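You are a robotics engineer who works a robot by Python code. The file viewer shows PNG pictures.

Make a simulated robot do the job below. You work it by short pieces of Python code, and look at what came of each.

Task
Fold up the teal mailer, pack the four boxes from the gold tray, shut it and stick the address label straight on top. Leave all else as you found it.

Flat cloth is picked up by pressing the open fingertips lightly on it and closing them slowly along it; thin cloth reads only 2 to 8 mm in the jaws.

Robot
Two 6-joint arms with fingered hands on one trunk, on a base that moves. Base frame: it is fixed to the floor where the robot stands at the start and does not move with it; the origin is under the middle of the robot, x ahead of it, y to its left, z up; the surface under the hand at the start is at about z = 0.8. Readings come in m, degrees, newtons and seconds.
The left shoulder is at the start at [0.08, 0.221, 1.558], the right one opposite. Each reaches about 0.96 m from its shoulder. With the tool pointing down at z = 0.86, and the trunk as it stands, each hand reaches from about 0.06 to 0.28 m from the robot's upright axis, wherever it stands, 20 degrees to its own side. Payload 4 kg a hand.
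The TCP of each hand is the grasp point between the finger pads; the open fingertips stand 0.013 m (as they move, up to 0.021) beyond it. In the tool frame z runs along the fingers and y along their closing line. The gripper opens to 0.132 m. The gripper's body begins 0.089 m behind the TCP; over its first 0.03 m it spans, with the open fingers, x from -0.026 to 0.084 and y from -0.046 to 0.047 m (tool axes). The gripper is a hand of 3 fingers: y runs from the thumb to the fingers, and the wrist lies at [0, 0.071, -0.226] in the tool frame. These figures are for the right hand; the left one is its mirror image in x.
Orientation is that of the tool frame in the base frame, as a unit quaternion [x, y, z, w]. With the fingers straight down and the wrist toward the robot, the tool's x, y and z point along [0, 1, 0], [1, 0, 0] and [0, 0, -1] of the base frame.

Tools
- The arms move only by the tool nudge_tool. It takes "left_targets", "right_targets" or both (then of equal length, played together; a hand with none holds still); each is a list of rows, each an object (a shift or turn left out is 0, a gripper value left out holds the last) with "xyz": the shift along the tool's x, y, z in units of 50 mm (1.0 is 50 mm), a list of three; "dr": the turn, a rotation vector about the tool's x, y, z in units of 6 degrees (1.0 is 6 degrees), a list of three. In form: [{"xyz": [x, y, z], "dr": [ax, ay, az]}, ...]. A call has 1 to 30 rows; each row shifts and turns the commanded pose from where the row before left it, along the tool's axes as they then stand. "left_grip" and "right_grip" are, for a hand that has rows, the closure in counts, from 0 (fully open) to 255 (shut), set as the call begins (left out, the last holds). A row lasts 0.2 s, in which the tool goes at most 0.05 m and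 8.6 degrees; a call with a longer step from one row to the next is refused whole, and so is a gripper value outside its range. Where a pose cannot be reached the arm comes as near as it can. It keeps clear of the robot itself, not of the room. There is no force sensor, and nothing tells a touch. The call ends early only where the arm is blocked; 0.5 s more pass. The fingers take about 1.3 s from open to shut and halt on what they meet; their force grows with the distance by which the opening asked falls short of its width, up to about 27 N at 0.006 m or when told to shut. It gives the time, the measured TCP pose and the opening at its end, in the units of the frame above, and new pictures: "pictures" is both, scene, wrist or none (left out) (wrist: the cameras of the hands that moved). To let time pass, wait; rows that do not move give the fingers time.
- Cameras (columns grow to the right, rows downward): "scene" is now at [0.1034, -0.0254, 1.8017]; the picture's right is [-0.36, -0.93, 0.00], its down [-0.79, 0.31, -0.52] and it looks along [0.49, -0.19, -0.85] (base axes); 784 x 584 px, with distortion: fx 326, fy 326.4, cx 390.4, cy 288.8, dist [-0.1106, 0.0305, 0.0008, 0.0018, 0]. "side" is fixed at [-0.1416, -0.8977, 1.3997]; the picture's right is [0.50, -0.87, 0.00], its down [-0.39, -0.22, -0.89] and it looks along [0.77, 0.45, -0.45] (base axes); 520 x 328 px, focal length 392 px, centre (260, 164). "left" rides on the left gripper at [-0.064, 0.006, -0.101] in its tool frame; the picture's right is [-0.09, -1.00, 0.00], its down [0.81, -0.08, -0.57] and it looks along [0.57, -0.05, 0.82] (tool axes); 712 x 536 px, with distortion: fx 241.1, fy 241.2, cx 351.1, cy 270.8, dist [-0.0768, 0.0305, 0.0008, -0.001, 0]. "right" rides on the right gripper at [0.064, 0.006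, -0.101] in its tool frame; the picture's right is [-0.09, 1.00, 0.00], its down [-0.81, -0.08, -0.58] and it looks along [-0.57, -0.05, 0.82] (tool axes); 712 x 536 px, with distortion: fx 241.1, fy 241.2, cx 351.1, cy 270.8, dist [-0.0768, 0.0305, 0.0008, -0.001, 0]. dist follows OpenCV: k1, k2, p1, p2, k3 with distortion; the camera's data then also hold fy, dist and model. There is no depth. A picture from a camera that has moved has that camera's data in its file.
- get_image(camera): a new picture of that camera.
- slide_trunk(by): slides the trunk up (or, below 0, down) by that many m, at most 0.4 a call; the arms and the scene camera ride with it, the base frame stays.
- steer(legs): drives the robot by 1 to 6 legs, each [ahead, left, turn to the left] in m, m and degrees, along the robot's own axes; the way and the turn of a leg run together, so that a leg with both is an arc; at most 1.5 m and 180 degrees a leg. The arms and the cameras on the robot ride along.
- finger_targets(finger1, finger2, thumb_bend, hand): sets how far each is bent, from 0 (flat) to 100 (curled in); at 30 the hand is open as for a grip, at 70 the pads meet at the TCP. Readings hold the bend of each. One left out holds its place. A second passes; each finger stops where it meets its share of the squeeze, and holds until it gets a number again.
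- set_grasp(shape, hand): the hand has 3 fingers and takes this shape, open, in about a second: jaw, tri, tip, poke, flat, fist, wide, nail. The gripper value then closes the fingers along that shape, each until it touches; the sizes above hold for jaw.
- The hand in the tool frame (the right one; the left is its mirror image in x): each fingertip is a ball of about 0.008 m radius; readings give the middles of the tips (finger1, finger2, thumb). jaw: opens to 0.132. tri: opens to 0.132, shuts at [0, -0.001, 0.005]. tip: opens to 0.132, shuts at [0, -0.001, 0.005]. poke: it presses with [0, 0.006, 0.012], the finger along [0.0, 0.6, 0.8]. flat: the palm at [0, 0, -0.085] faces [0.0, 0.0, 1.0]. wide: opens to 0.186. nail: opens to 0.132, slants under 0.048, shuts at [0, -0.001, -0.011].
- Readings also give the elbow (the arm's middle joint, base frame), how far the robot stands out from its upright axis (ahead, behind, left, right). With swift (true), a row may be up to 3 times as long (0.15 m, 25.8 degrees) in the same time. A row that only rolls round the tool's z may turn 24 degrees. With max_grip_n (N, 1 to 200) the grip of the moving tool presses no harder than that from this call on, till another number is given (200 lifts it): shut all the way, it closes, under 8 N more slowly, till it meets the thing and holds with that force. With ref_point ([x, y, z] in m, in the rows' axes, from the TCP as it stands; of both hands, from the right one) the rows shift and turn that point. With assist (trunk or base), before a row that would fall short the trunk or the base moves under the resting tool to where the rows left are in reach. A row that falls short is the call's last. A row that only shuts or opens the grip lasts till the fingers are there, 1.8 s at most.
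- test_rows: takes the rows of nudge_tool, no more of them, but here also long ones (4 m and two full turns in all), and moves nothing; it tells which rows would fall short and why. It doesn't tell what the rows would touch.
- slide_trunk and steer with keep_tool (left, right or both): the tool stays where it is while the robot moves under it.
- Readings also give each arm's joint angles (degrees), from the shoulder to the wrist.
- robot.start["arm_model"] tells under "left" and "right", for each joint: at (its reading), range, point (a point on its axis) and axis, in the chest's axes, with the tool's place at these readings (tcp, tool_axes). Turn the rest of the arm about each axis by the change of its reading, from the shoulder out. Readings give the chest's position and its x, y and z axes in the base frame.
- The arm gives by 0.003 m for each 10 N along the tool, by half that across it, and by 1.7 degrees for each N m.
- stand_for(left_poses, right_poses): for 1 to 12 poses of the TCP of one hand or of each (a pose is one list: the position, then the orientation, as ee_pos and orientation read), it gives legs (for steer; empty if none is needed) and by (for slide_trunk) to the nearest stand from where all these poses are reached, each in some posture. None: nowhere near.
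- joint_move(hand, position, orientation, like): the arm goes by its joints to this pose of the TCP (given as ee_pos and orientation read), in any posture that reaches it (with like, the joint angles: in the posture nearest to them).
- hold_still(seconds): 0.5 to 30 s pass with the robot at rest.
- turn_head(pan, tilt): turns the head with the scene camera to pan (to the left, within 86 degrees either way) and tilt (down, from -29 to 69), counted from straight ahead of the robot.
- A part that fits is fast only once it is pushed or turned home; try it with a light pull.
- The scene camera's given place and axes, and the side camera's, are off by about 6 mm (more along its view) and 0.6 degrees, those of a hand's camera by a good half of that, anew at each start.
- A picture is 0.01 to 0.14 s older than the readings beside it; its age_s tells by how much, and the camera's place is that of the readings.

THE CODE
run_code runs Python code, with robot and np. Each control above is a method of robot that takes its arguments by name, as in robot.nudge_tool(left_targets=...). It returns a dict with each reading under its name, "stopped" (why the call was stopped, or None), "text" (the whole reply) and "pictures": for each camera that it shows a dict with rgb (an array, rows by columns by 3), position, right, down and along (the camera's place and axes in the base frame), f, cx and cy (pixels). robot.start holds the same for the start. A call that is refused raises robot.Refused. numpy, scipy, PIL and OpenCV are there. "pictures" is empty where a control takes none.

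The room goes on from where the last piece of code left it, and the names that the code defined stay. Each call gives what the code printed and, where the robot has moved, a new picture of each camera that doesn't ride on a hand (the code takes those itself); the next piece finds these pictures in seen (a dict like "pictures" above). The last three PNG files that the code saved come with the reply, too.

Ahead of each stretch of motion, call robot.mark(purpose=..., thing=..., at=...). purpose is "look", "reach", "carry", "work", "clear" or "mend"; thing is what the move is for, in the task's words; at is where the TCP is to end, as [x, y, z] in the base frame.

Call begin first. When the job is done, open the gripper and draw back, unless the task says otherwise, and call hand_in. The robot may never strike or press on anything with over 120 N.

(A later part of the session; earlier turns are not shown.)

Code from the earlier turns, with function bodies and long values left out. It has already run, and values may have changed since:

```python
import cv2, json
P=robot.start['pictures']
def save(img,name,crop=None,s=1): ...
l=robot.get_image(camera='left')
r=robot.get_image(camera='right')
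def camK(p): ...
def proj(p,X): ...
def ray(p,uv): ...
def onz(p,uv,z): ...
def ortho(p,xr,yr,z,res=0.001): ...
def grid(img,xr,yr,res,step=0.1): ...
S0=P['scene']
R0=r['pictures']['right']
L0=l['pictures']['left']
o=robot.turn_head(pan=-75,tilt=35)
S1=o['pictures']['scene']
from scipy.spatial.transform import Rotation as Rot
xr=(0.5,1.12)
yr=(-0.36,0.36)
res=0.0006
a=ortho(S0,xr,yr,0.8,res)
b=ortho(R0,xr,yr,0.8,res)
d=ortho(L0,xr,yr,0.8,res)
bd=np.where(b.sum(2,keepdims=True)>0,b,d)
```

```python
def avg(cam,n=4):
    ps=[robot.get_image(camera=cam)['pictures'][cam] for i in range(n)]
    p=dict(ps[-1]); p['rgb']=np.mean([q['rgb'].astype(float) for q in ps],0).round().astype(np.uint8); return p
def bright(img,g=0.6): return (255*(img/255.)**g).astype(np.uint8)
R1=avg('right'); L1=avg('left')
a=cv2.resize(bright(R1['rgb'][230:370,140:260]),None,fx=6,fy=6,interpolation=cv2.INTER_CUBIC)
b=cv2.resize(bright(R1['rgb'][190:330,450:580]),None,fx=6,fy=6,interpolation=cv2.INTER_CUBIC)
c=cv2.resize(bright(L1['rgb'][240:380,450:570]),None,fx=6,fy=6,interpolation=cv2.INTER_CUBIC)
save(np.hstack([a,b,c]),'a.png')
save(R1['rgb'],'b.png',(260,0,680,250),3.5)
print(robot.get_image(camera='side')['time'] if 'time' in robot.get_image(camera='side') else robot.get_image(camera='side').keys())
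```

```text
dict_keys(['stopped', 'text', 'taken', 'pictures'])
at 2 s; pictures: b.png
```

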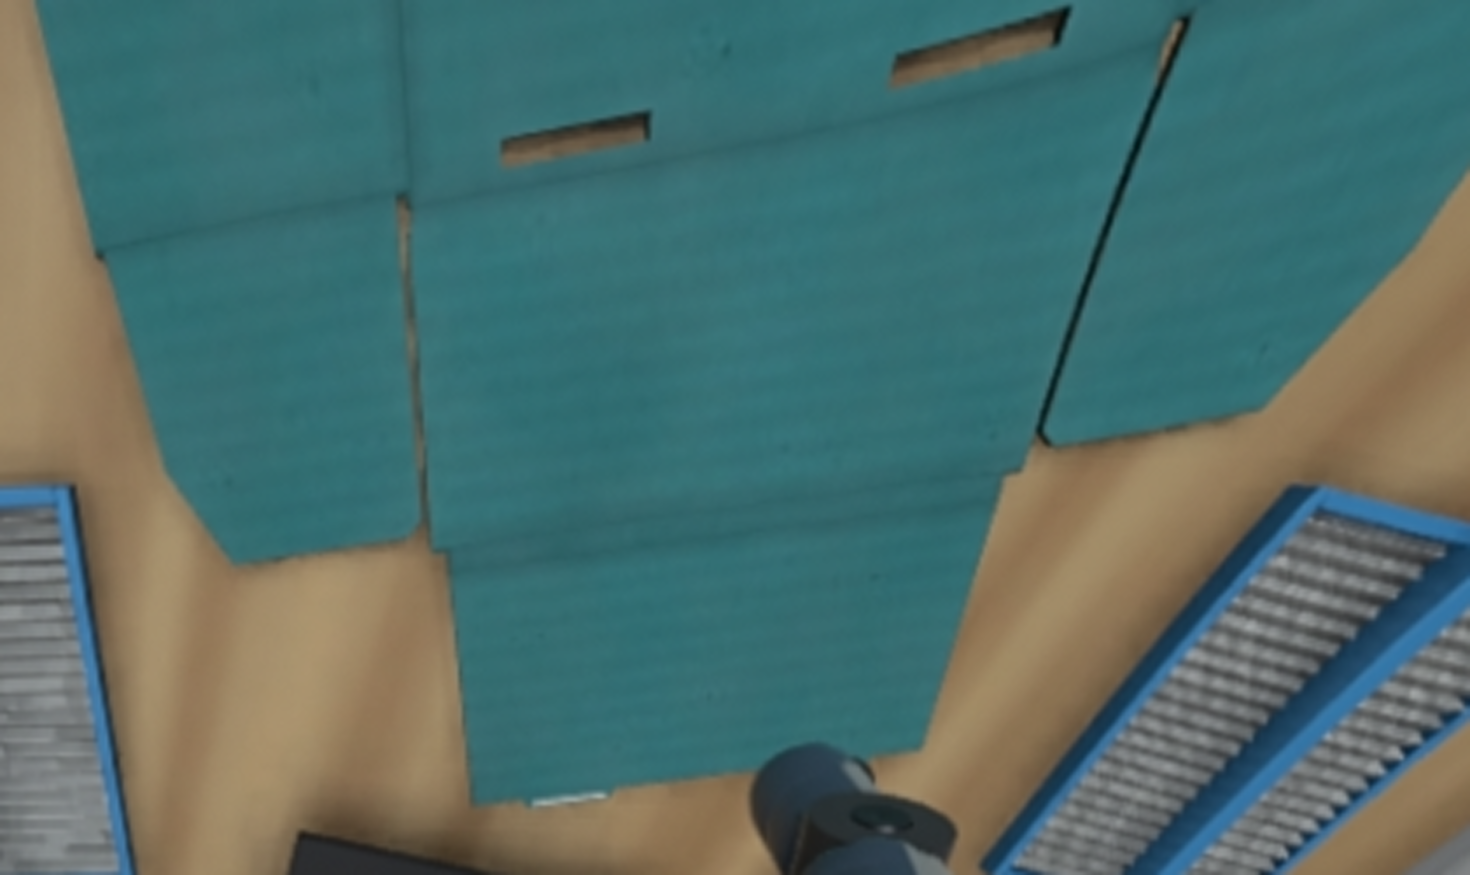

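```python
save(np.hstack([a,b,c]),'tips.png')
import os; print(os.listdir('.'))
```

```text
['now.json', '.link', 'r.png', '.new', 'a.png', 'tips.png', '.mark', 'c.png', '.shown', 'l.png', 'printed.txt', 'pics', 'b.png']
at 2 s; pictures: none, as the robot has not moved
```

View /workdir/runs/start0/tips.png

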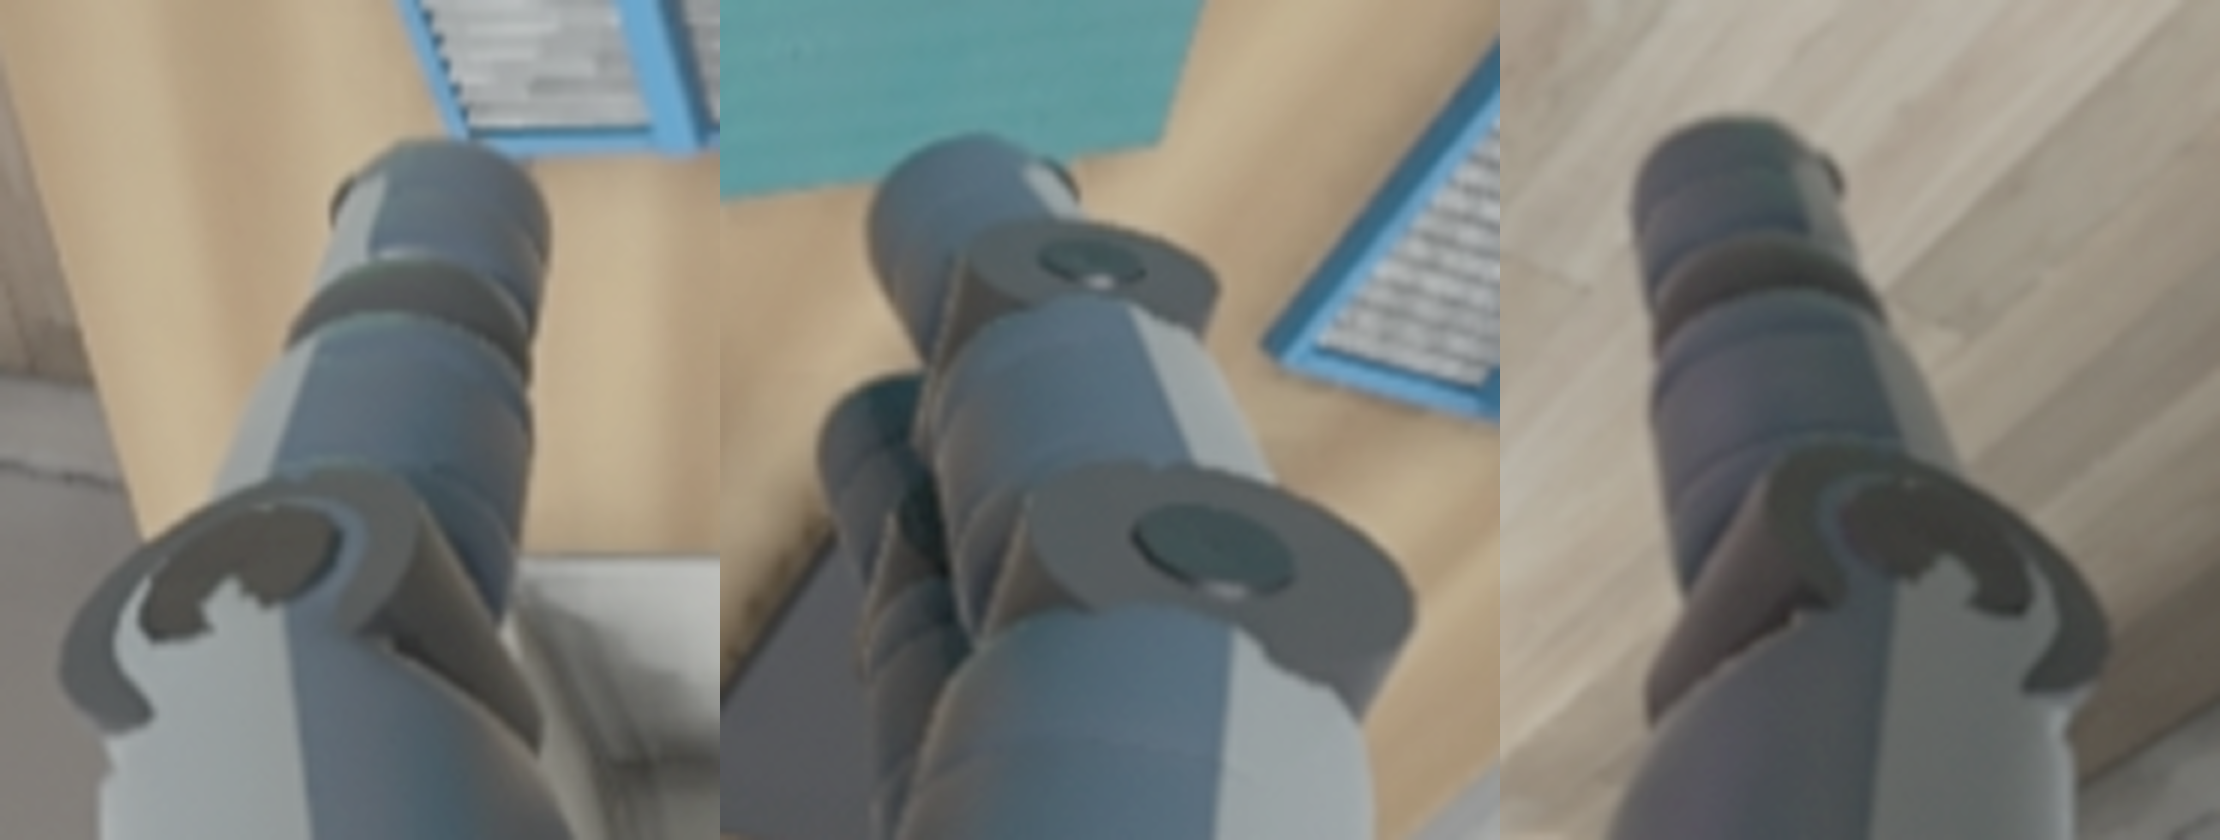

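```python
AM=robot.start['arm_model']
ACT=[0,1,3,4,5,6]
def rotm(a,th):
    a=np.asarray(a,float); a=a/np.linalg.norm(a); K=np.array([[0,-a[2],a[1]],[a[2],0,-a[0]],[-a[1],a[0],0]])
    return np.eye(3)+np.sin(th)*K+(1-np.cos(th))*K@K
def fk_chest(h,q,full=False):
    m=AM[h]; R=np.eye(3); t=np.zeros(3); pts=[];axs=[]
    for i in ACT:
        p=np.array(m['point'][i]); a=np.array(m['axis'][i])
        pts.append(R@p+t); axs.append(R@a)
        Ri=rotm(a,np.radians(q[i]-m['at'][i]))
        t=R@(p-Ri@p)+t; R=R@Ri
    T=R@np.array(m['tcp'])+t; RT=R@np.array(m['tool_axes']).T
    return (T,RT,np.array(pts),np.array(axs)) if full else (T,RT)
def chest(o): return np.array(o['chest position']),np.array(o['chest axes']).T
def pose(o,h): return np.array(o[h+'_ee_pos']),Rot.from_quat(o[h+'_orientation']).as_matrix()
def ik(h,p,R,ch,q0,it=60):
    c,C=ch; p=C.T@(np.asarray(p)-c); R=C.T@R
    q=np.array(q0,float); rg=np.array(AM[h]['range'])
    for k in range(it):
        T,RT,pts,axs=fk_chest(h,q,True)
        e=np.r_[p-T,0.25*Rot.from_matrix(R@RT.T).as_rotvec()]
        if np.linalg.norm(e)<2e-4: break
        J=np.vstack([np.cross(axs,T-pts).T,0.25*axs.T])
        dq=np.degrees(J.T@np.linalg.solve(J@J.T+1e-4*np.eye(6),e)); mx=np.abs(dq).max()
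        if mx>20: dq*=20/mx
        q[ACT]+=dq; q=np.clip(q,rg[:,0],rg[:,1])
    return q,np.linalg.norm(e)
def margin(h,q):
    rg=np.array(AM[h]['range']); return min(min(q[i]-rg[i,0],rg[i,1]-q[i]) for i in ACT)
ST=o
for h in('left','right'):
    c,C=chest(ST); T,RT=fk_chest(h,ST[h+'_joint angles']); print(h,C@T+c,pose(ST,h)[0])
def Rz(d): return rotm([0,0,1],np.radians(d))
def Ry(d): return rotm([0,1,0],np.radians(d))
def Rx(d): return rotm([1,0,0],np.radians(d))
RD=np.array([[0,1,0],[1,0,0],[0,0,-1.]]).T
def ori(yaw=0,pitch=0,roll=0):
    # yaw: heading of tool y; pitch>0: fingers point toward +tool-y (hand leans to thumb side); roll>0: fingers point to the left of the heading
    return Rz(yaw)@Rx(roll)@Ry(-pitch)@RD
for dz in (0,-0.15,-0.3,-0.4):
    ch=(np.array([0.0064,0,1.5575+dz]),np.eye(3))
    print('dz',dz)
    for p in ([0.56,0,0.81],[0.7,-0.1,0.81],[0.85,-0.1,0.85]):
        for pit in(-30,0,30,60):
            s=''
            for yaw in(-180,-135,-90,-45,0,45,90,135):
                best=None
                for q0 in([0,38,0,37,0,-100,0],[0,38,0,37,60,-60,90],[0,38,0,37,-60,-60,-90],[0,38,0,37,0,-40,160],[0,38,0,37,0,-40,-160]):
                    q,e=ik('right',p,ori(yaw,pit),ch,q0)
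                    if e<1e-3 and(best is None or margin('right',q)>best): best=margin('right',q)
                s+=' %4s'%('-' if best is None else int(best))
            print(p,pit,s)
```

```text
left [0.6091754  0.35557599 0.97297588] [0.612  0.3572 0.9713]
right [ 0.59764    -0.22088338  0.94386683] [ 0.5991 -0.2198  0.9423]
dz 0
[0.56, 0, 0.81] -30    39   41    -    -    -    -    -    -
[0.56, 0, 0.81] 0    38   38    -    -    -    -    -    -
[0.56, 0, 0.81] 30     -    -    -    -   33   33    -    -
[0.56, 0, 0.81] 60     -    -    -    -   42   44    -    -
[0.7, -0.1, 0.81] -30     -    -    -    -    -    -    -    -
[0.7, -0.1, 0.81] 0     -    -    -    -    -    -    -    -
[0.7, -0.1, 0.81] 30     -    -    -    -    -    -    -    -
[0.7, -0.1, 0.81] 60     -    -    -    -    -    -    -    -
[0.85, -0.1, 0.85] -30     -    -    -    -    -    -    -    -
[0.85, -0.1, 0.85] 0     -    -    -    -    -    -    -    -
[0.85, -0.1, 0.85] 30     -    -    -    -    -    -    -    -
[0.85, -0.1, 0.85] 60     -    -    -    -    -    -    -    -
dz -0.15
[0.56, 0, 0.81] -30    61   56   33    -    -    -    -   29
[0.56, 0, 0.81] 0    25   19   35   11    -    -    9   32
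[0.56, 0, 0.81] 30    15   11   32   21   12   12   20   31
[0.56, 0, 0.81] 60     -    -    -   33   43   44   33    -
[0.7, -0.1, 0.81] -30    44   56    -    -    -    -    -   34
[0.7, -0.1, 0.81] 0     9   41    -    -    -    -    -   36
[0.7, -0.1, 0.81] 30     -    -    -   32   22   26    -    -
[0.7, -0.1, 0.81] 60     -    -    -   37   50   47    -    -
[0.85, -0.1, 0.85] -30     -    -    -    -    -    -    -    -
[0.85, -0.1, 0.85] 0     -    -    -    -    -    -    -    -
[0.85, -0.1, 0.85] 30     -    -    -    -    -    -    -    -
[0.85, -0.1, 0.85] 60     -    -    -    -    -    -    -    -
dz -0.3
[0.56, 0, 0.81] -30    34   28   24    -    -    -    -   20
[0.56, 0, 0.81] 0    17   12   16    -    -    -    -   13
[0.56, 0, 0.81] 30    13    9    8    -    -    -    -    7
[0.56, 0, 0.81] 60     -    -    8    9   18   19    9    7
[0.7, -0.1, 0.81] -30    14   46   20    -    -    -    -   38
[0.7, -0.1, 0.81] 0     4   28   19    1    -    -    9   29
[0.7, -0.1, 0.81] 30     2   23   19    5    -    0   12   27
[0.7, -0.1, 0.81] 60     -    -    -   20   25   22   20    -
[0.85, -0.1, 0.85] -30    13   42    -    -    -    -    -    -
[0.85, -0.1, 0.85] 0     -    -    -    -    -    -    -    -
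[0.85, -0.1, 0.85] 30     -    -    -    -    -    -    -    -
[0.85, -0.1, 0.85] 60     -    -    -    -   34   36    -    -
dz -0.4
[0.56, 0, 0.81] -30    22   17   19    -    -    -    -   15
[0.56, 0, 0.81] 0    12    8    5    -    -    -    -    3
[0.56, 0, 0.81] 30     2    2    -    -    -    -    -    -
[0.56, 0, 0.81] 60     -    0    -    -    2    3    -    -
[0.7, -0.1, 0.81] -30     7   33   14    -    -    -    0   32
[0.7, -0.1, 0.81] 0     2   23    8    -    -    -    -   18
[0.7, -0.1, 0.81] 30     1   17    5    -    -    -    -   12
[0.7, -0.1, 0.81] 60     -    -   11    6   10    8    6    -
[0.85, -0.1, 0.85] -30     6   44    -    -    -    -    -   33
[0.85, -0.1, 0.85] 0     3    -    -    -    -    -    -    -
[0.85, -0.1, 0.85] 30     -    -    -    -    -    -    -    -
[0.85, -0.1, 0.85] 60     -    -    -   27   20   22    -    -
at 2 s; pictures: none, as the robot has not moved
```

```python
BOX=dict(c=np.array([0.696,0.0025,0.80]),a=3.5)
def B(u,v,w): return BOX['c']+Rz(BOX['a'])@np.array([u,v,w])
def Bo(yaw=0,pitch=0,roll=0): return ori(yaw+BOX['a'],pitch,roll)
def toB(p): return (np.asarray(p)-BOX['c'])@Rz(BOX['a'])
SEEDS=([0,38,0,60,0,-100,0],[0,38,0,60,60,-60,90],[0,38,0,60,-60,-60,-90],[0,38,0,60,0,-40,160],[0,38,0,60,0,-40,-160])
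def bestik(h,p,R,ch):
    best=(None,None)
    for q0 in SEEDS:
        q,e=ik(h,p,R,ch,q0)
        if e<1e-3 and(best[0] is None or margin(h,q)>best[0]): best=(margin(h,q),q)
    return best
tests=[('right',(-.18,0,.01),(0,25,0)),('right',(-.04,0,.06),(0,25,0)),('left',(0,.05,.01),(-60,35,0)),('left',(0,.05,.01),(120,-20,0)),
('right',(.13,-.19,.01),(90,30,0)),('right',(.13,-.10,.01),(90,30,0)),('right',(.05,-.09,.05),(135,30,0)),('right',(0,-.15,.04),(0,15,15)),('right',(0,-.15,.04),(180,0,-15)),('right',(0,-.11,.03),(90,0,0)),('right',(0,-.11,.03),(-90,0,0)),('right',(0,-.11,.03),(90,30,0)),('right',(-.1,-.18,.01),(0,25,0))]
for dx in(0.05,0.1,0.15,0.2):
  for dz in(-0.05,-0.1,-0.15,-0.2,-0.25):
    ch=(np.array([0.0064+dx,0,1.5575+dz]),np.eye(3))
    ms=[bestik(h,B(*p),Bo(*a),ch)[0] for h,p,a in tests]
    print(dx,dz,' '.join('%4s'%('-' if m is None else int(m)) for m in ms))
```

```text
0.05 -0.05   21   21   27   35    -    -    -    -    1    -    -    -   21
0.05 -0.1   12   11   33   54    -    -    -   13    -   17   35   36   12
0.05 -0.15    4    3   23   60    -    -    -    2    -   21   28   27    3
0.05 -0.2    -    -   14   55    -    -    -    -    -   13   21   18    -
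0.05 -0.25    -    -    6   48    -    -   31    -    -    7   15   10    -
0.1 -0.05   20   16   38   53    -    -    -   15    -   28   39   41   19
0.1 -0.1   12    7   27   64    -    -    -    4    -   22   31   30   10
0.1 -0.15    3    -   18   59    -    -   37    -    -   14   23   21    2
0.1 -0.2    -    -   10   52    -    -   28    -    -    8   17   13    -
0.1 -0.25    -    -    2   45   28   28   19    -    -    2   11    5    -
0.15 -0.05   21   14   34   65    -    -   29    9    -   24   35   34   18
0.15 -0.1   12    5   24   64    -    -   38    0    -   16   27   25    9
0.15 -0.15    4    -   16   57   28   28   29    -    -    9   21   17    1
0.15 -0.2    -    -    7   48   28   26   20    -    -    3   15    9    -
0.15 -0.25    -    -    0   41   19   17   13    -    -    -    9    1    -
0.2 -0.05   22   12   31   62    -    -   41    5    -   20   32   31   18
0.2 -0.1   14    4   22   59   39   38   32    -    -   12   26   22   10
0.2 -0.15    6    -   14   49   29   28   23    -    -    6   19   14    1
0.2 -0.2    -    -    6   41   20   19   15    -    -    0   13    6    -
0.2 -0.25    -    -    -   33   12   11    8    -    -    -    7    -    -
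at 2 s; pictures: none, as the robot has not moved
```

```python
for h in('left','right'):
    for dx in(0,0.06,0.12,0.18):
        q,e=ik(h,*pose(ST,h),(np.array([0.0064+dx,0,1.5575]),np.eye(3)),ST[h+'_joint angles']); print(h,dx,q.round(0),round(e,4))
robot.mark(purpose='look',thing='teal mailer',at=[0.5993,-0.2199,0.9426])
o=robot.turn_head(pan=0,tilt=60)
S2=avg('scene')
robot.mark(purpose='reach',thing='teal mailer',at=[0.5993,-0.2199,0.9426])
o=robot.steer(legs=[[0.18,0,0]],keep_tool='both'); ST=o
print(o['text'])
S3=avg('scene')
```

```text
left 0 [  13.   47.    0.   26.   -9. -112.  -13.] 0.0001
left 0.06 [  14.   30.    0.   58.  -11. -115.  -18.] 0.0697
left 0.12 [  16.   19.    0.   76.  -14. -115.  -22.] 0.1093
left 0.18 [  17.   10.    0.   90.  -16. -115.  -26.] 0.1313
right 0 [  -0.   40.    0.   35.    0. -115.    0.] 0.0002
right 0.06 [  -0.   25.    0.   61.    0. -115.    0.] 0.0673
right 0.12 [  -0.   14.    0.   78.    0. -115.    0.] 0.1039
right 0.18 [  -0.    4.    0.   91.    0. -115.    0.] 0.125
time: 4.8
left_ee_pos: [0.6122, 0.3566, 0.9715]
left_orientation: [0.707, 0.707, -0.001, -0.001]
left_grip_width: 0.1318
left_shape: jaw
left_bend: [30.0, 30.0, 30.0]
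left_fingertips: [[-0.0125, 0.0747, 0.0052], [0.012, 0.0744, 0.0052], [-0.0002, -0.0751, 0.004]]
left_joint angles: [12.8, 44.4, 0.0, 31.9, -9.0, -115.2, -13.7]
left_elbow: [0.365, 0.2858, 1.3157]
right_ee_pos: [0.6001, -0.2205, 0.9413]
right_orientation: [0.707, 0.707, -0.002, -0.001]
right_grip_width: 0.132
right_shape: jaw
right_bend: [30.0, 30.0, 30.0]
right_fingertips: [[0.0117, 0.0741, 0.005], [-0.0119, 0.0744, 0.0047], [-0.0004, -0.075, 0.0041]]
right_joint angles: [0.0, 38.6, 0.0, 37.4, 0.0, -116.0, 0.0]
right_elbow: [0.3444, -0.2208, 1.291]
trunk travel left (down, up): [-0.811, 0.029]
robot x, y, heading: [-0.0012, -0.0011, 0.2]
stands out: [0.743, 0.29, 0.404, 0.292]
chest position: [0.0058, 0.0014, 1.5593]
chest axes: [[1.0, 0.0, -0.0037], [0.0, 1.0, -0.0004], [0.0037, 0.0004, 1.0]]
head pan, tilt: [-0.1, 59.9]
cut short: leg 1
at 5 s; pictures: scene, side
```

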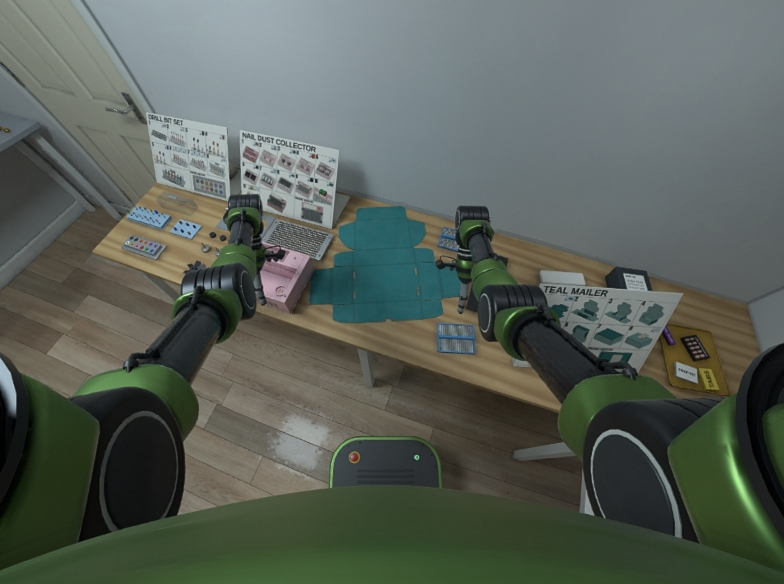

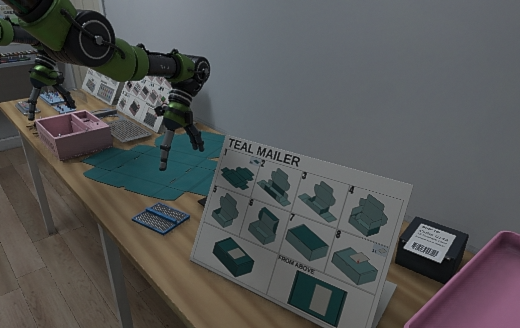

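```python
save(S3['rgb'],'a.png',(590,250,760,410),8)
SD=avg('side',8)
save(bright(SD['rgb'],0.8),'b.png',(380,200,490,300),11)
for h,p,a in [('right',(-.17,-0.02,.09),(0,25,0)),('left',(-0.02,.08,.10),(-60,35,0)),('left',(-0.02,.10,.12),(-60,35,0))]:
    for dx in(0,0.06,0.12,0.18):
        q,e=ik(h,B(*p),Bo(*a),(np.array([0.0064+dx,0,1.5575]),np.eye(3)),ST[h+'_joint angles']); print(h,dx,q.round(0),round(e,4))
```

```text
right 0 [-25.  13.   0.  70.   6. -97.  21.] 0.0001
right 0.06 [ -28.    4.    0.   82.    6. -100.   25.] 0.0
right 0.12 [ -33.   -4.    0.   91.    8. -100.   30.] 0.0001
right 0.18 [-39. -11.   0.  98.   9. -99.  36.] 0.0
left 0 [ -8.  35.   0.  36.  -4. -75. -47.] 0.0
left 0.06 [ -9.  20.   0.  60.  -4. -84. -47.] 0.0
left 0.12 [-11.  10.   0.  75.  -4. -88. -46.] 0.0
left 0.18 [-12.   0.   0.  86.  -3. -90. -44.] 0.0
left 0 [ -6.  31.   0.  46.  -4. -81. -50.] 0.0
left 0.06 [ -7.  19.   0.  66.  -4. -88. -49.] 0.0
left 0.12 [ -8.   8.   0.  80.  -4. -92. -49.] 0.0
left 0.18 [ -9.  -1.   0.  91.  -4. -94. -47.] 0.0
at 5 s; pictures: a.png, b.png
```

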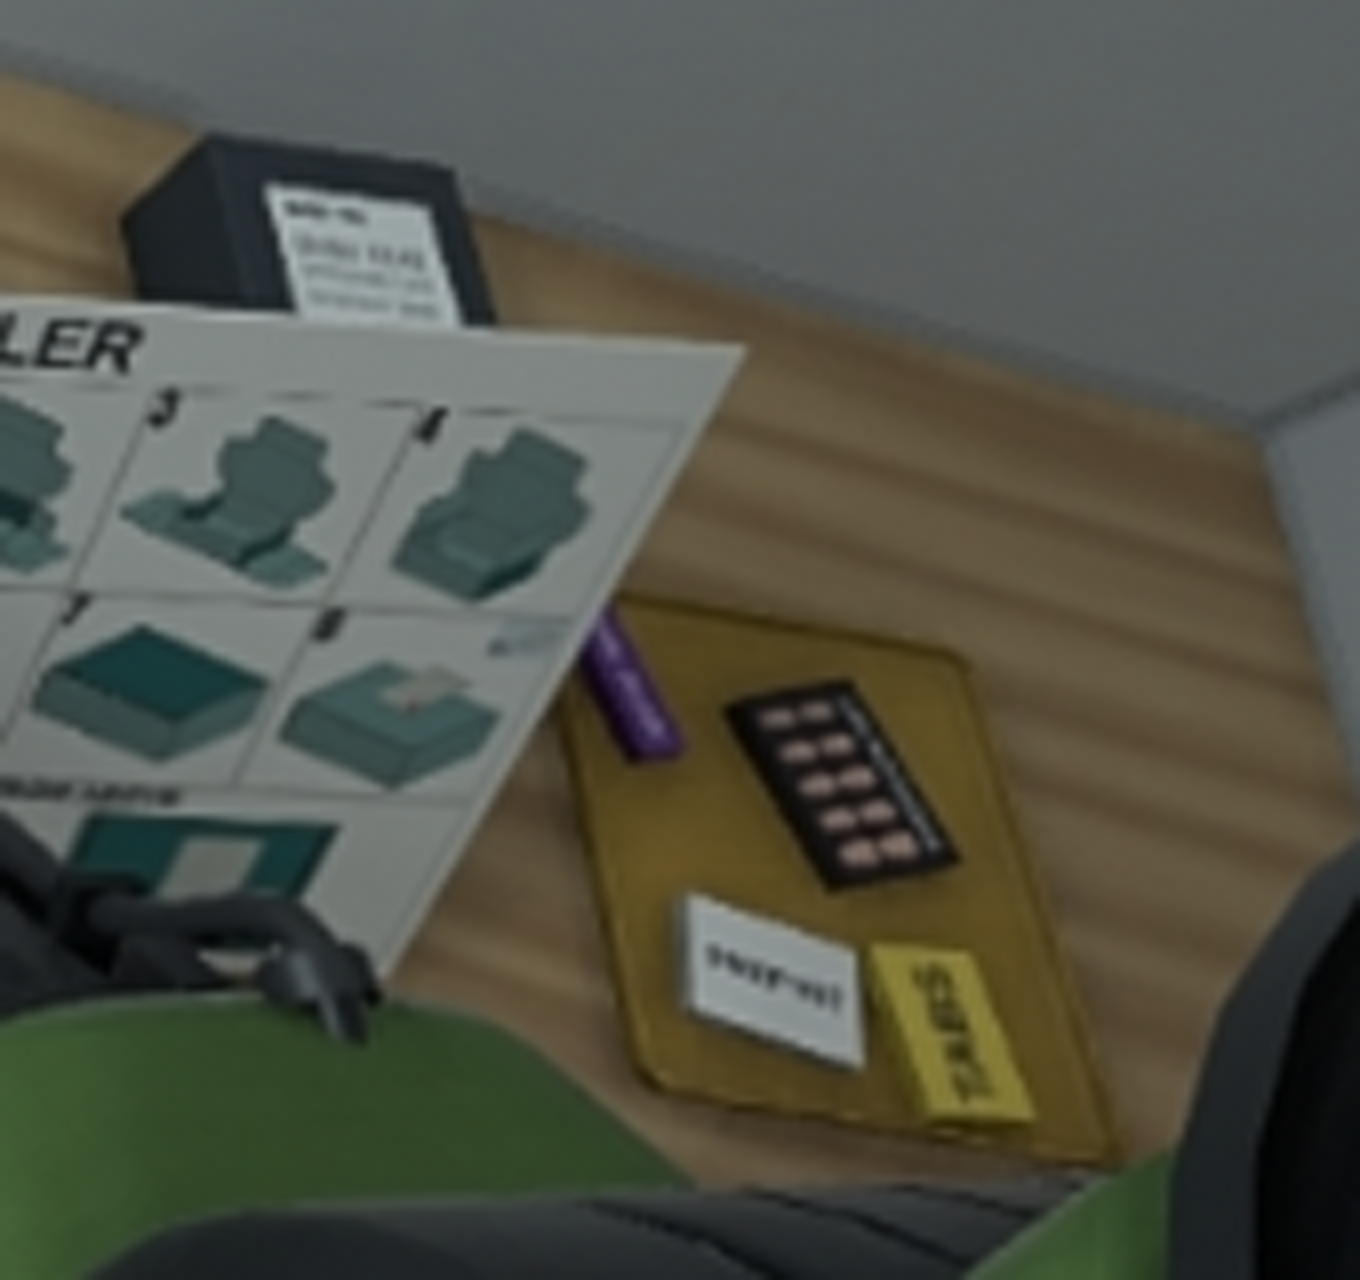

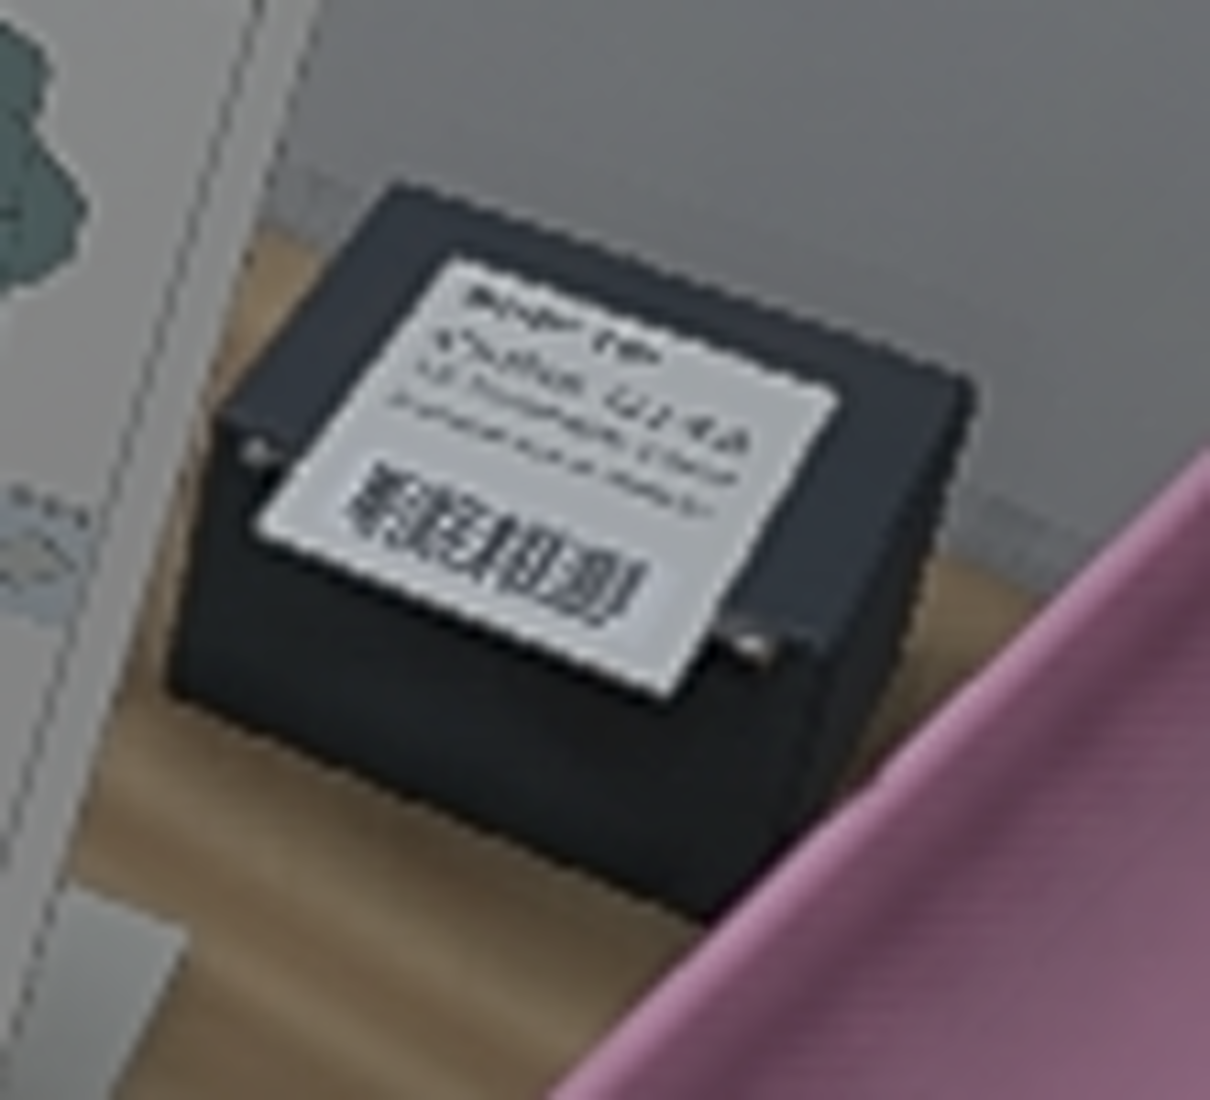

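```python
from scipy.spatial.transform import Slerp
from scipy.interpolate import PchipInterpolator
CMD={h:pose(ST,h) for h in('left','right')}
def rv(R): return Rot.from_matrix(R).as_rotvec()
def ang(Ra,Rb): return np.degrees(np.linalg.norm(rv(Ra.T@Rb)))
def densify(start,wps,v,w,smooth=True):
    # returns function s->pose and the number of rows needed at v m/row and w deg/row
    ps=[start]+list(wps)
    d=[max(np.linalg.norm(b[0]-a[0])/v,ang(a[1],b[1])/w,1e-3) for a,b in zip(ps[:-1],ps[1:])]
    t=np.r_[0,np.cumsum(d)]; X=np.array([p[0] for p in ps])
    sl=Slerp(t,Rot.from_matrix([p[1] for p in ps]))
    fp=PchipInterpolator(t,X) if smooth and len(ps)>2 else (lambda s: np.array([np.interp(s,t,X[:,k]) for k in range(3)]))
    return (lambda s:(np.array(fp(min(s*t[-1],t[-1]))),sl(min(s*t[-1],t[-1])).as_matrix())),t[-1]
def plan(left=None,right=None,v=0.03,w=6,ease=True,smooth=True,n=None):
    F={h:densify(CMD[h],x,v,w,smooth) for h,x in(('left',left),('right',right)) if x}
    N=n or max(1,int(np.ceil(max(f[1] for f in F.values())*(1.15 if ease else 1))))
    s=np.arange(1,N+1)/N
    if ease and N>3: s=0.6*s+0.4*(3*s*s-2*s**3)
    return {h:[f[0](x) for x in s] for h,f in F.items()}
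def torows(h,seq,start=None):
    p,R=start or CMD[h]; rows=[]
    for p1,R1 in seq:
        rows.append({'xyz':(R.T@(p1-p)/0.05).tolist(),'dr':(np.degrees(rv(R.T@R1))/6).tolist()}); p,R=p1,R1
    return rows
def check(pl,ch=None,verbose=True):
    out={}
    for h,seq in pl.items():
        q=np.array(ST[h+'_joint angles']); ms=[];es=[];qs=[]
        for p,R in seq:
            q1,e=ik(h,p,R,ch or chest(ST),q); ms.append(margin(h,q1)); es.append(e); qs.append(q1); q=q1
        out[h]=np.array(qs)
        jump=np.abs(np.diff(np.vstack([ST[h+'_joint angles'],qs]),axis=0)).max()
        if verbose: print(h,'rows',len(seq),'min margin %.0f'%min(ms),'max err %.4f'%max(es),'max joint step %.0f'%jump,'end q',q.round(0))
    return out
LOG=[]
def report(o,hs=('left','right')):
    for h in hs:
        p,R=pose(o,h); print(h,'box',toB(p).round(4),'err mm',((p-CMD[h][0])@Rz(BOX['a'])*1000).round(1),'deg %.1f'%ang(R,CMD[h][1]),'w',o[h+'_grip_width'],'bend',o[h+'_bend'])
def run(pl,lg=None,rg=None,pictures='none',quiet=False,**kw):
    global ST
    N=len(next(iter(pl.values())))
    for i0 in range(0,N,30):
        a=dict(kw); 
        for h,seq in pl.items(): a[h+'_targets']=torows(h,seq[i0:i0+30])
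        if lg is not None: a['left_grip']=int(lg)
        if rg is not None: a['right_grip']=int(rg)
        o=robot.nudge_tool(pictures=pictures,**a); ST=o; LOG.append(o)
        for h,seq in pl.items(): CMD[h]=seq[min(i0+30,N)-1]
        extra=[ln for ln in o['text'].split('\n') if ln.split(':')[0] not in KNOWN]
        if o['stopped'] or extra: print('STOPPED',o['stopped'],extra)
        if o['stopped']: break
    if not quiet: report(o,list(pl))
    return o
KNOWN=set(ln.split(':')[0] for ln in robot.start['text'].split('\n'))
def mark(purpose,thing,p): robot.mark(purpose=purpose,thing=thing,at=[round(float(x),3) for x in p])
def tool_px(p,h,uv,x,o=None):
    # back-project pixel of hand camera onto tool plane x
    T,R=pose(o or ST,h); t,v=ray(p,uv); t=R.T@(t-T); v=v@R
    return t+v*((x-t[0])/v[:,0])[:,None]
print(tool_px(R1,'right',[(513,234),(532,279)],0.023,robot.start).round(4), tool_px(R1,'right',[(492,229)],0.012,robot.start).round(4))
print(tool_px(R1,'right',[(178,328)],0.012,robot.start).round(4), tool_px(R1,'right',[(213,268)],0.0,robot.start).round(4))
pl=plan(left=[(B(-0.02,0.2,0.17),Bo(-10,15,-12)),(B(0.02,0.075,0.09),Bo(-20,25,-22))],right=[(B(-.17,-0.04,.09),Bo(0,25,0))])
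check(pl)
for h in pl: print(np.abs(np.array([r['xyz']+r['dr'] for r in torows(h,pl[h])])).max(0).round(2))
print(robot.test_rows(left_targets=torows('left',pl['left']),right_targets=torows('right',pl['right']))['text'])
```

```text
[[ 0.023   0.0595 -0.0276]
 [ 0.023   0.0509 -0.0524]] [[ 0.012   0.0671 -0.0019]]
[[ 0.012  -0.0534 -0.0512]] [[ 0.     -0.0734  0.0025]]
left rows 13 min margin 2 max err 0.0520 max joint step 15 end q [ -5.  44.   0.  22.  16. -85. -19.]
right rows 13 min margin 0 max err 0.0001 max joint step 5 end q [-22.  12.   0.  71.   5. -98.  19.]
[0.51 0.2  0.47 0.42 0.4  0.18]
[0.32 0.14 0.08 0.39 0.01 0.05]
left hand would fall short: row 10, 11, 12, 13 (row 10: the arm is stretched; short by 0.016 m and 1.0 degrees; the last pose is in reach with the trunk moved by -0.1 m; with assist the robot looks for a place from which the rows are in reach)
right hand would fall short: row 2 (row 2: joint 5 at its end (1 is at the shoulder); short by 0.013 m and 2.0 degrees; another posture of the arm reaches the last pose; with assist the robot looks for a place from which the rows are in reach)
left fingertips at the last pose, as now bent (base frame): [[0.775, 0.058, 0.921], [0.781, 0.079, 0.912], [0.641, 0.084, 0.859]]
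right fingertips at the last pose, as now bent (base frame): [[0.595, -0.032, 0.919], [0.597, -0.056, 0.919], [0.461, -0.052, 0.856]]
at 5 s; pictures: scene, side
```

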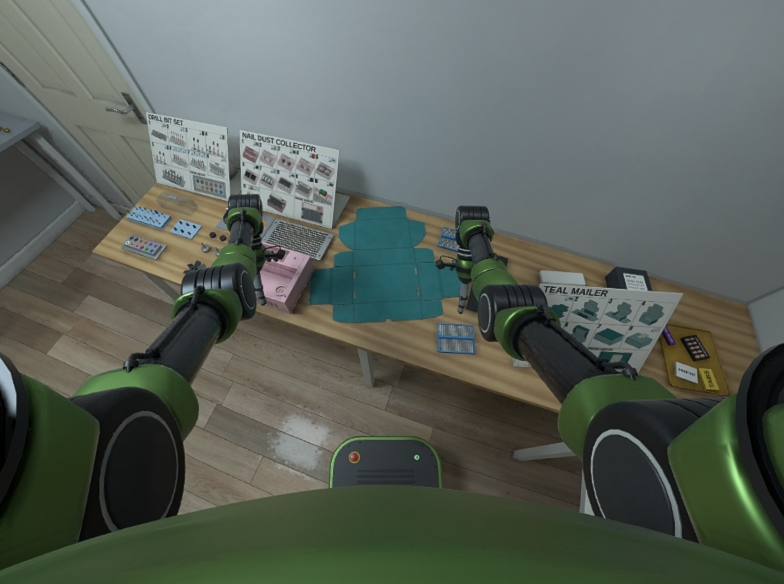

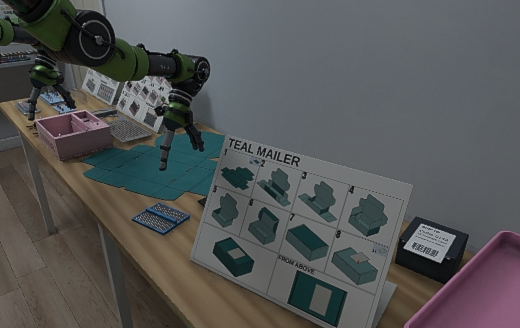

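```python
pl=plan(right=[(B(-0.105,-0.19,0.135),Bo(-2,12,0)),(B(-.17,-0.04,.08),Bo(0,25,0))])
check(pl)
t=robot.test_rows(right_targets=torows('right',pl['right']))['text']; print(t)
if 'fall short' not in t:
    mark('reach','front wall of the teal mailer',pl['right'][-1][0])
    o=robot.set_grasp(shape='nail',hand='right'); print(o['right_fingertips'],o['right_grip_width'],o['right_bend'])
    o=run(pl,rg=170)
    print(o['right_fingertips'])
    o=robot.steer(legs=[[0.18,0,0]],keep_tool='right'); ST=o; print(o['text'])
    R2=avg('right'); save(R2['rgb'],'a.png',s=2)
```

```text
right rows 9 min margin 1 max err 0.0001 max joint step 9 end q [-22.  12.   0.  69.   5. -96.  19.]
every row is in reach
right fingertips at the last pose, as now bent (base frame): [[0.595, -0.032, 0.909], [0.597, -0.056, 0.909], [0.461, -0.052, 0.846]]
[[0.0117, 0.0741, 0.005], [-0.0119, 0.0744, 0.0047], [-0.0004, -0.075, 0.0041]] 0.132 [30.0, 30.0, 30.0]
STOPPED None ["right joints allow a turn about the tool's z of: [140.0, -190.0]"]
right box [-0.1701 -0.0444  0.0817] err mm [-0.1 -4.4  1.7] deg 0.4 w 0.0442 bend [60.0, 60.0, 48.0]
[[0.0124, 0.0296, -0.0113], [-0.0119, 0.0302, -0.0111], [-0.0001, -0.031, -0.012]]
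time: 12.7
left_ee_pos: [0.7845, 0.3587, 0.9716]
left_orientation: [0.706, 0.709, -0.001, -0.001]
left_grip_width: 0.1318
left_shape: jaw
left_bend: [30.0, 30.0, 30.0]
left_fingertips: [[-0.0125, 0.0747, 0.0052], [0.012, 0.0744, 0.0052], [-0.0002, -0.0751, 0.004]]
left_joint angles: [12.8, 44.7, 0.0, 31.2, -9.0, -115.0, -13.7]
left_elbow: [0.5388, 0.2863, 1.3179]
right_ee_pos: [0.5247, -0.0504, 0.8835]
right_orientation: [0.669, 0.711, 0.156, 0.15]
right_grip_width: 0.0442
right_shape: nail
right_bend: [60.0, 60.0, 48.0]
right_fingertips: [[0.0124, 0.0296, -0.0113], [-0.0119, 0.0302, -0.0111], [-0.0001, -0.031, -0.012]]
right_joint angles: [-35.7, -13.5, 0.0, 98.5, 7.7, -97.7, 32.5]
right_elbow: [0.2168, -0.2506, 1.1874]
trunk travel left (down, up): [-0.811, 0.029]
robot x, y, heading: [0.1795, -0.0021, 0.4]
stands out: [0.742, 0.29, 0.404, 0.32]
chest position: [0.1793, 0.0011, 1.5586]
chest axes: [[1.0, 0.0031, -0.0025], [-0.0031, 1.0, -0.0006], [0.0025, 0.0006, 1.0]]
head pan, tilt: [-0.1, 59.9]
at 13 s; pictures: scene, side, a.png
```

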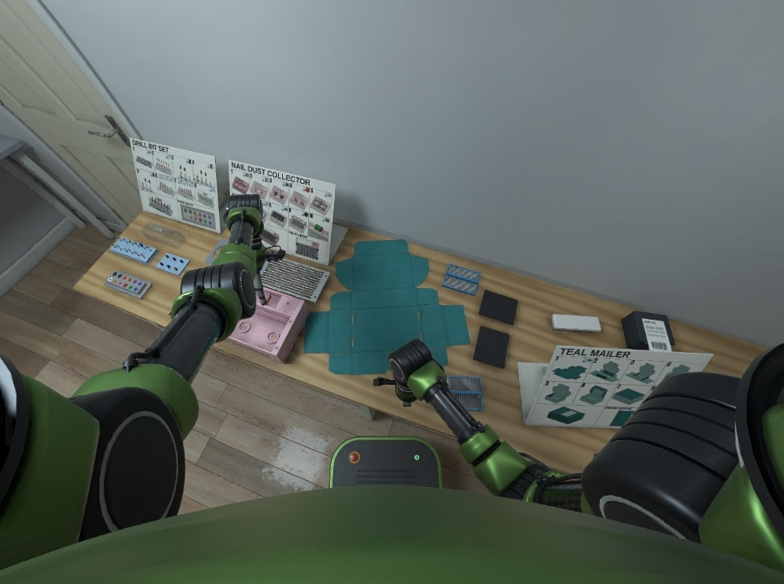

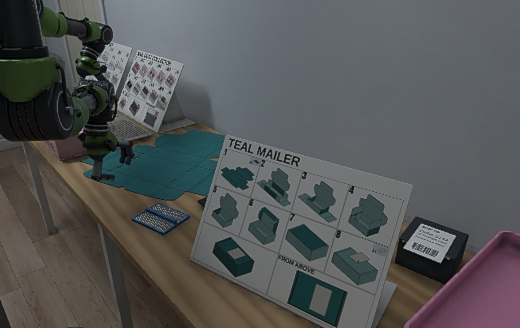

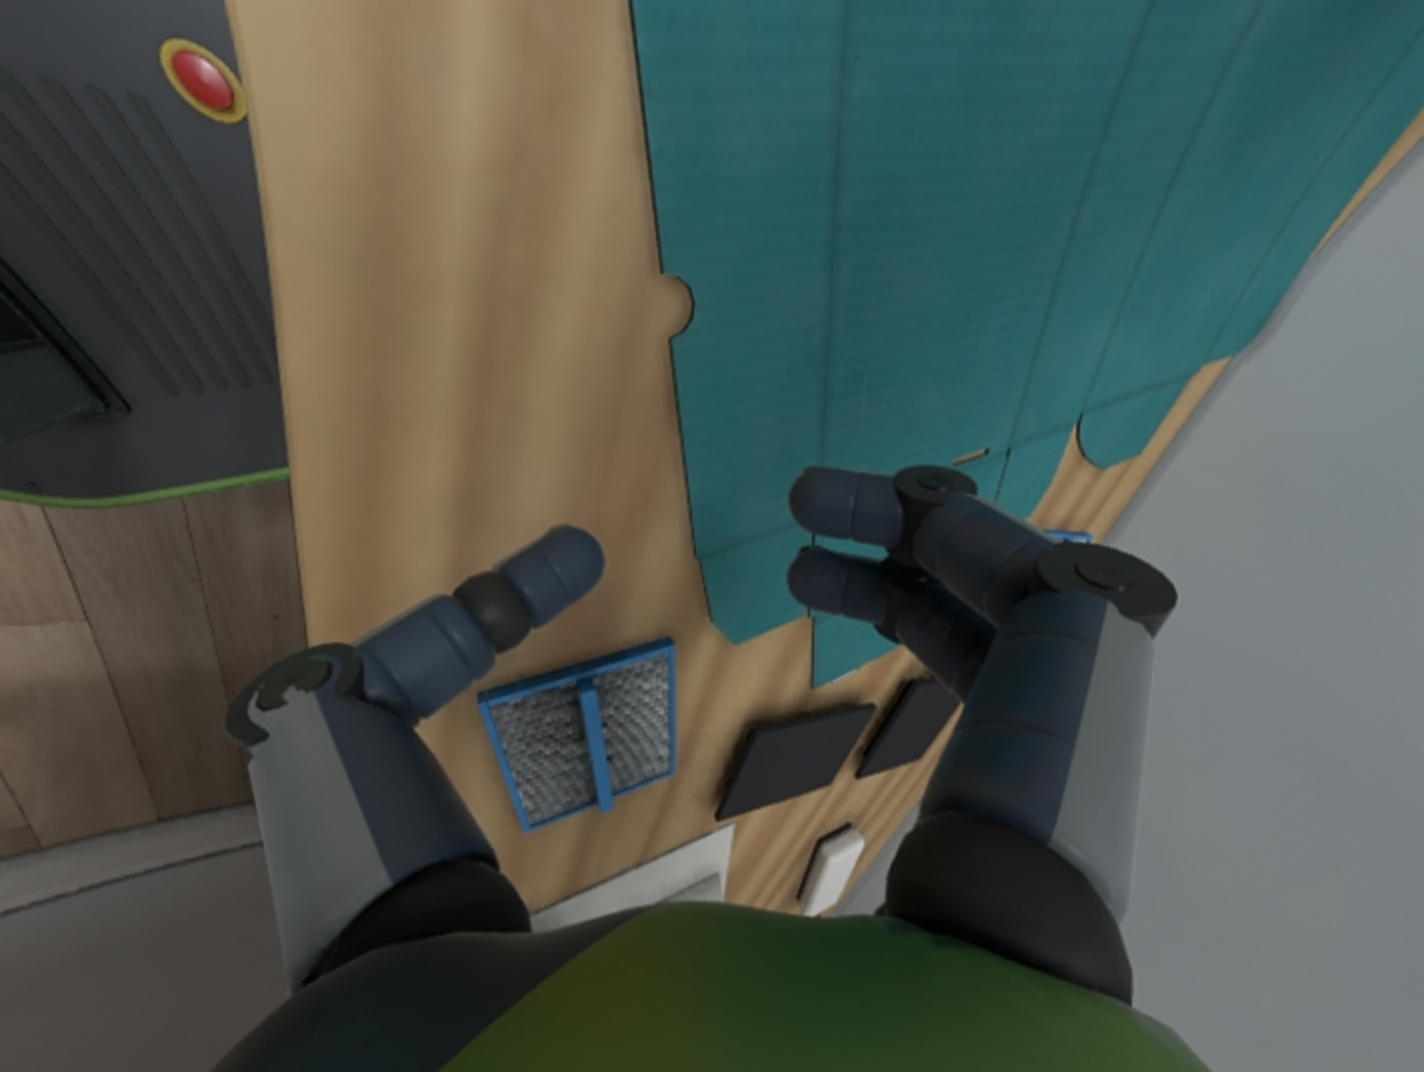

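```python
KNOWN|={"right joints allow a turn about the tool's z of","left joints allow a turn about the tool's z of"}
OR2=ST
L2=avg('left'); S4=avg('scene')
save(bright(R2['rgb'],0.55),'a.png',(100,200,600,400),3.5)
def orthoB(p,ur,vr,w=0.0,res=0.0005):
    us=np.arange(ur[1],ur[0],-res); vs=np.arange(vr[1],vr[0],-res)
    V,U=np.meshgrid(vs,us); X=np.stack([U,V,np.full_like(U,w)],-1)@Rz(BOX['a']).T+BOX['c']
    u=proj(p,X).astype(np.float32)
    return cv2.remap(p['rgb'],u[...,0],u[...,1],cv2.INTER_CUBIC)
ur=(-0.2,0.4); vr=(-0.32,0.32)
save(grid(orthoB(R2,ur,vr),ur,vr,0.0005,0.05),'b.png')
save(grid(orthoB(S4,ur,vr),ur,vr,0.0005,0.05),'c.png')
```

```text
at 13 s; pictures: a.png, b.png, c.png
```

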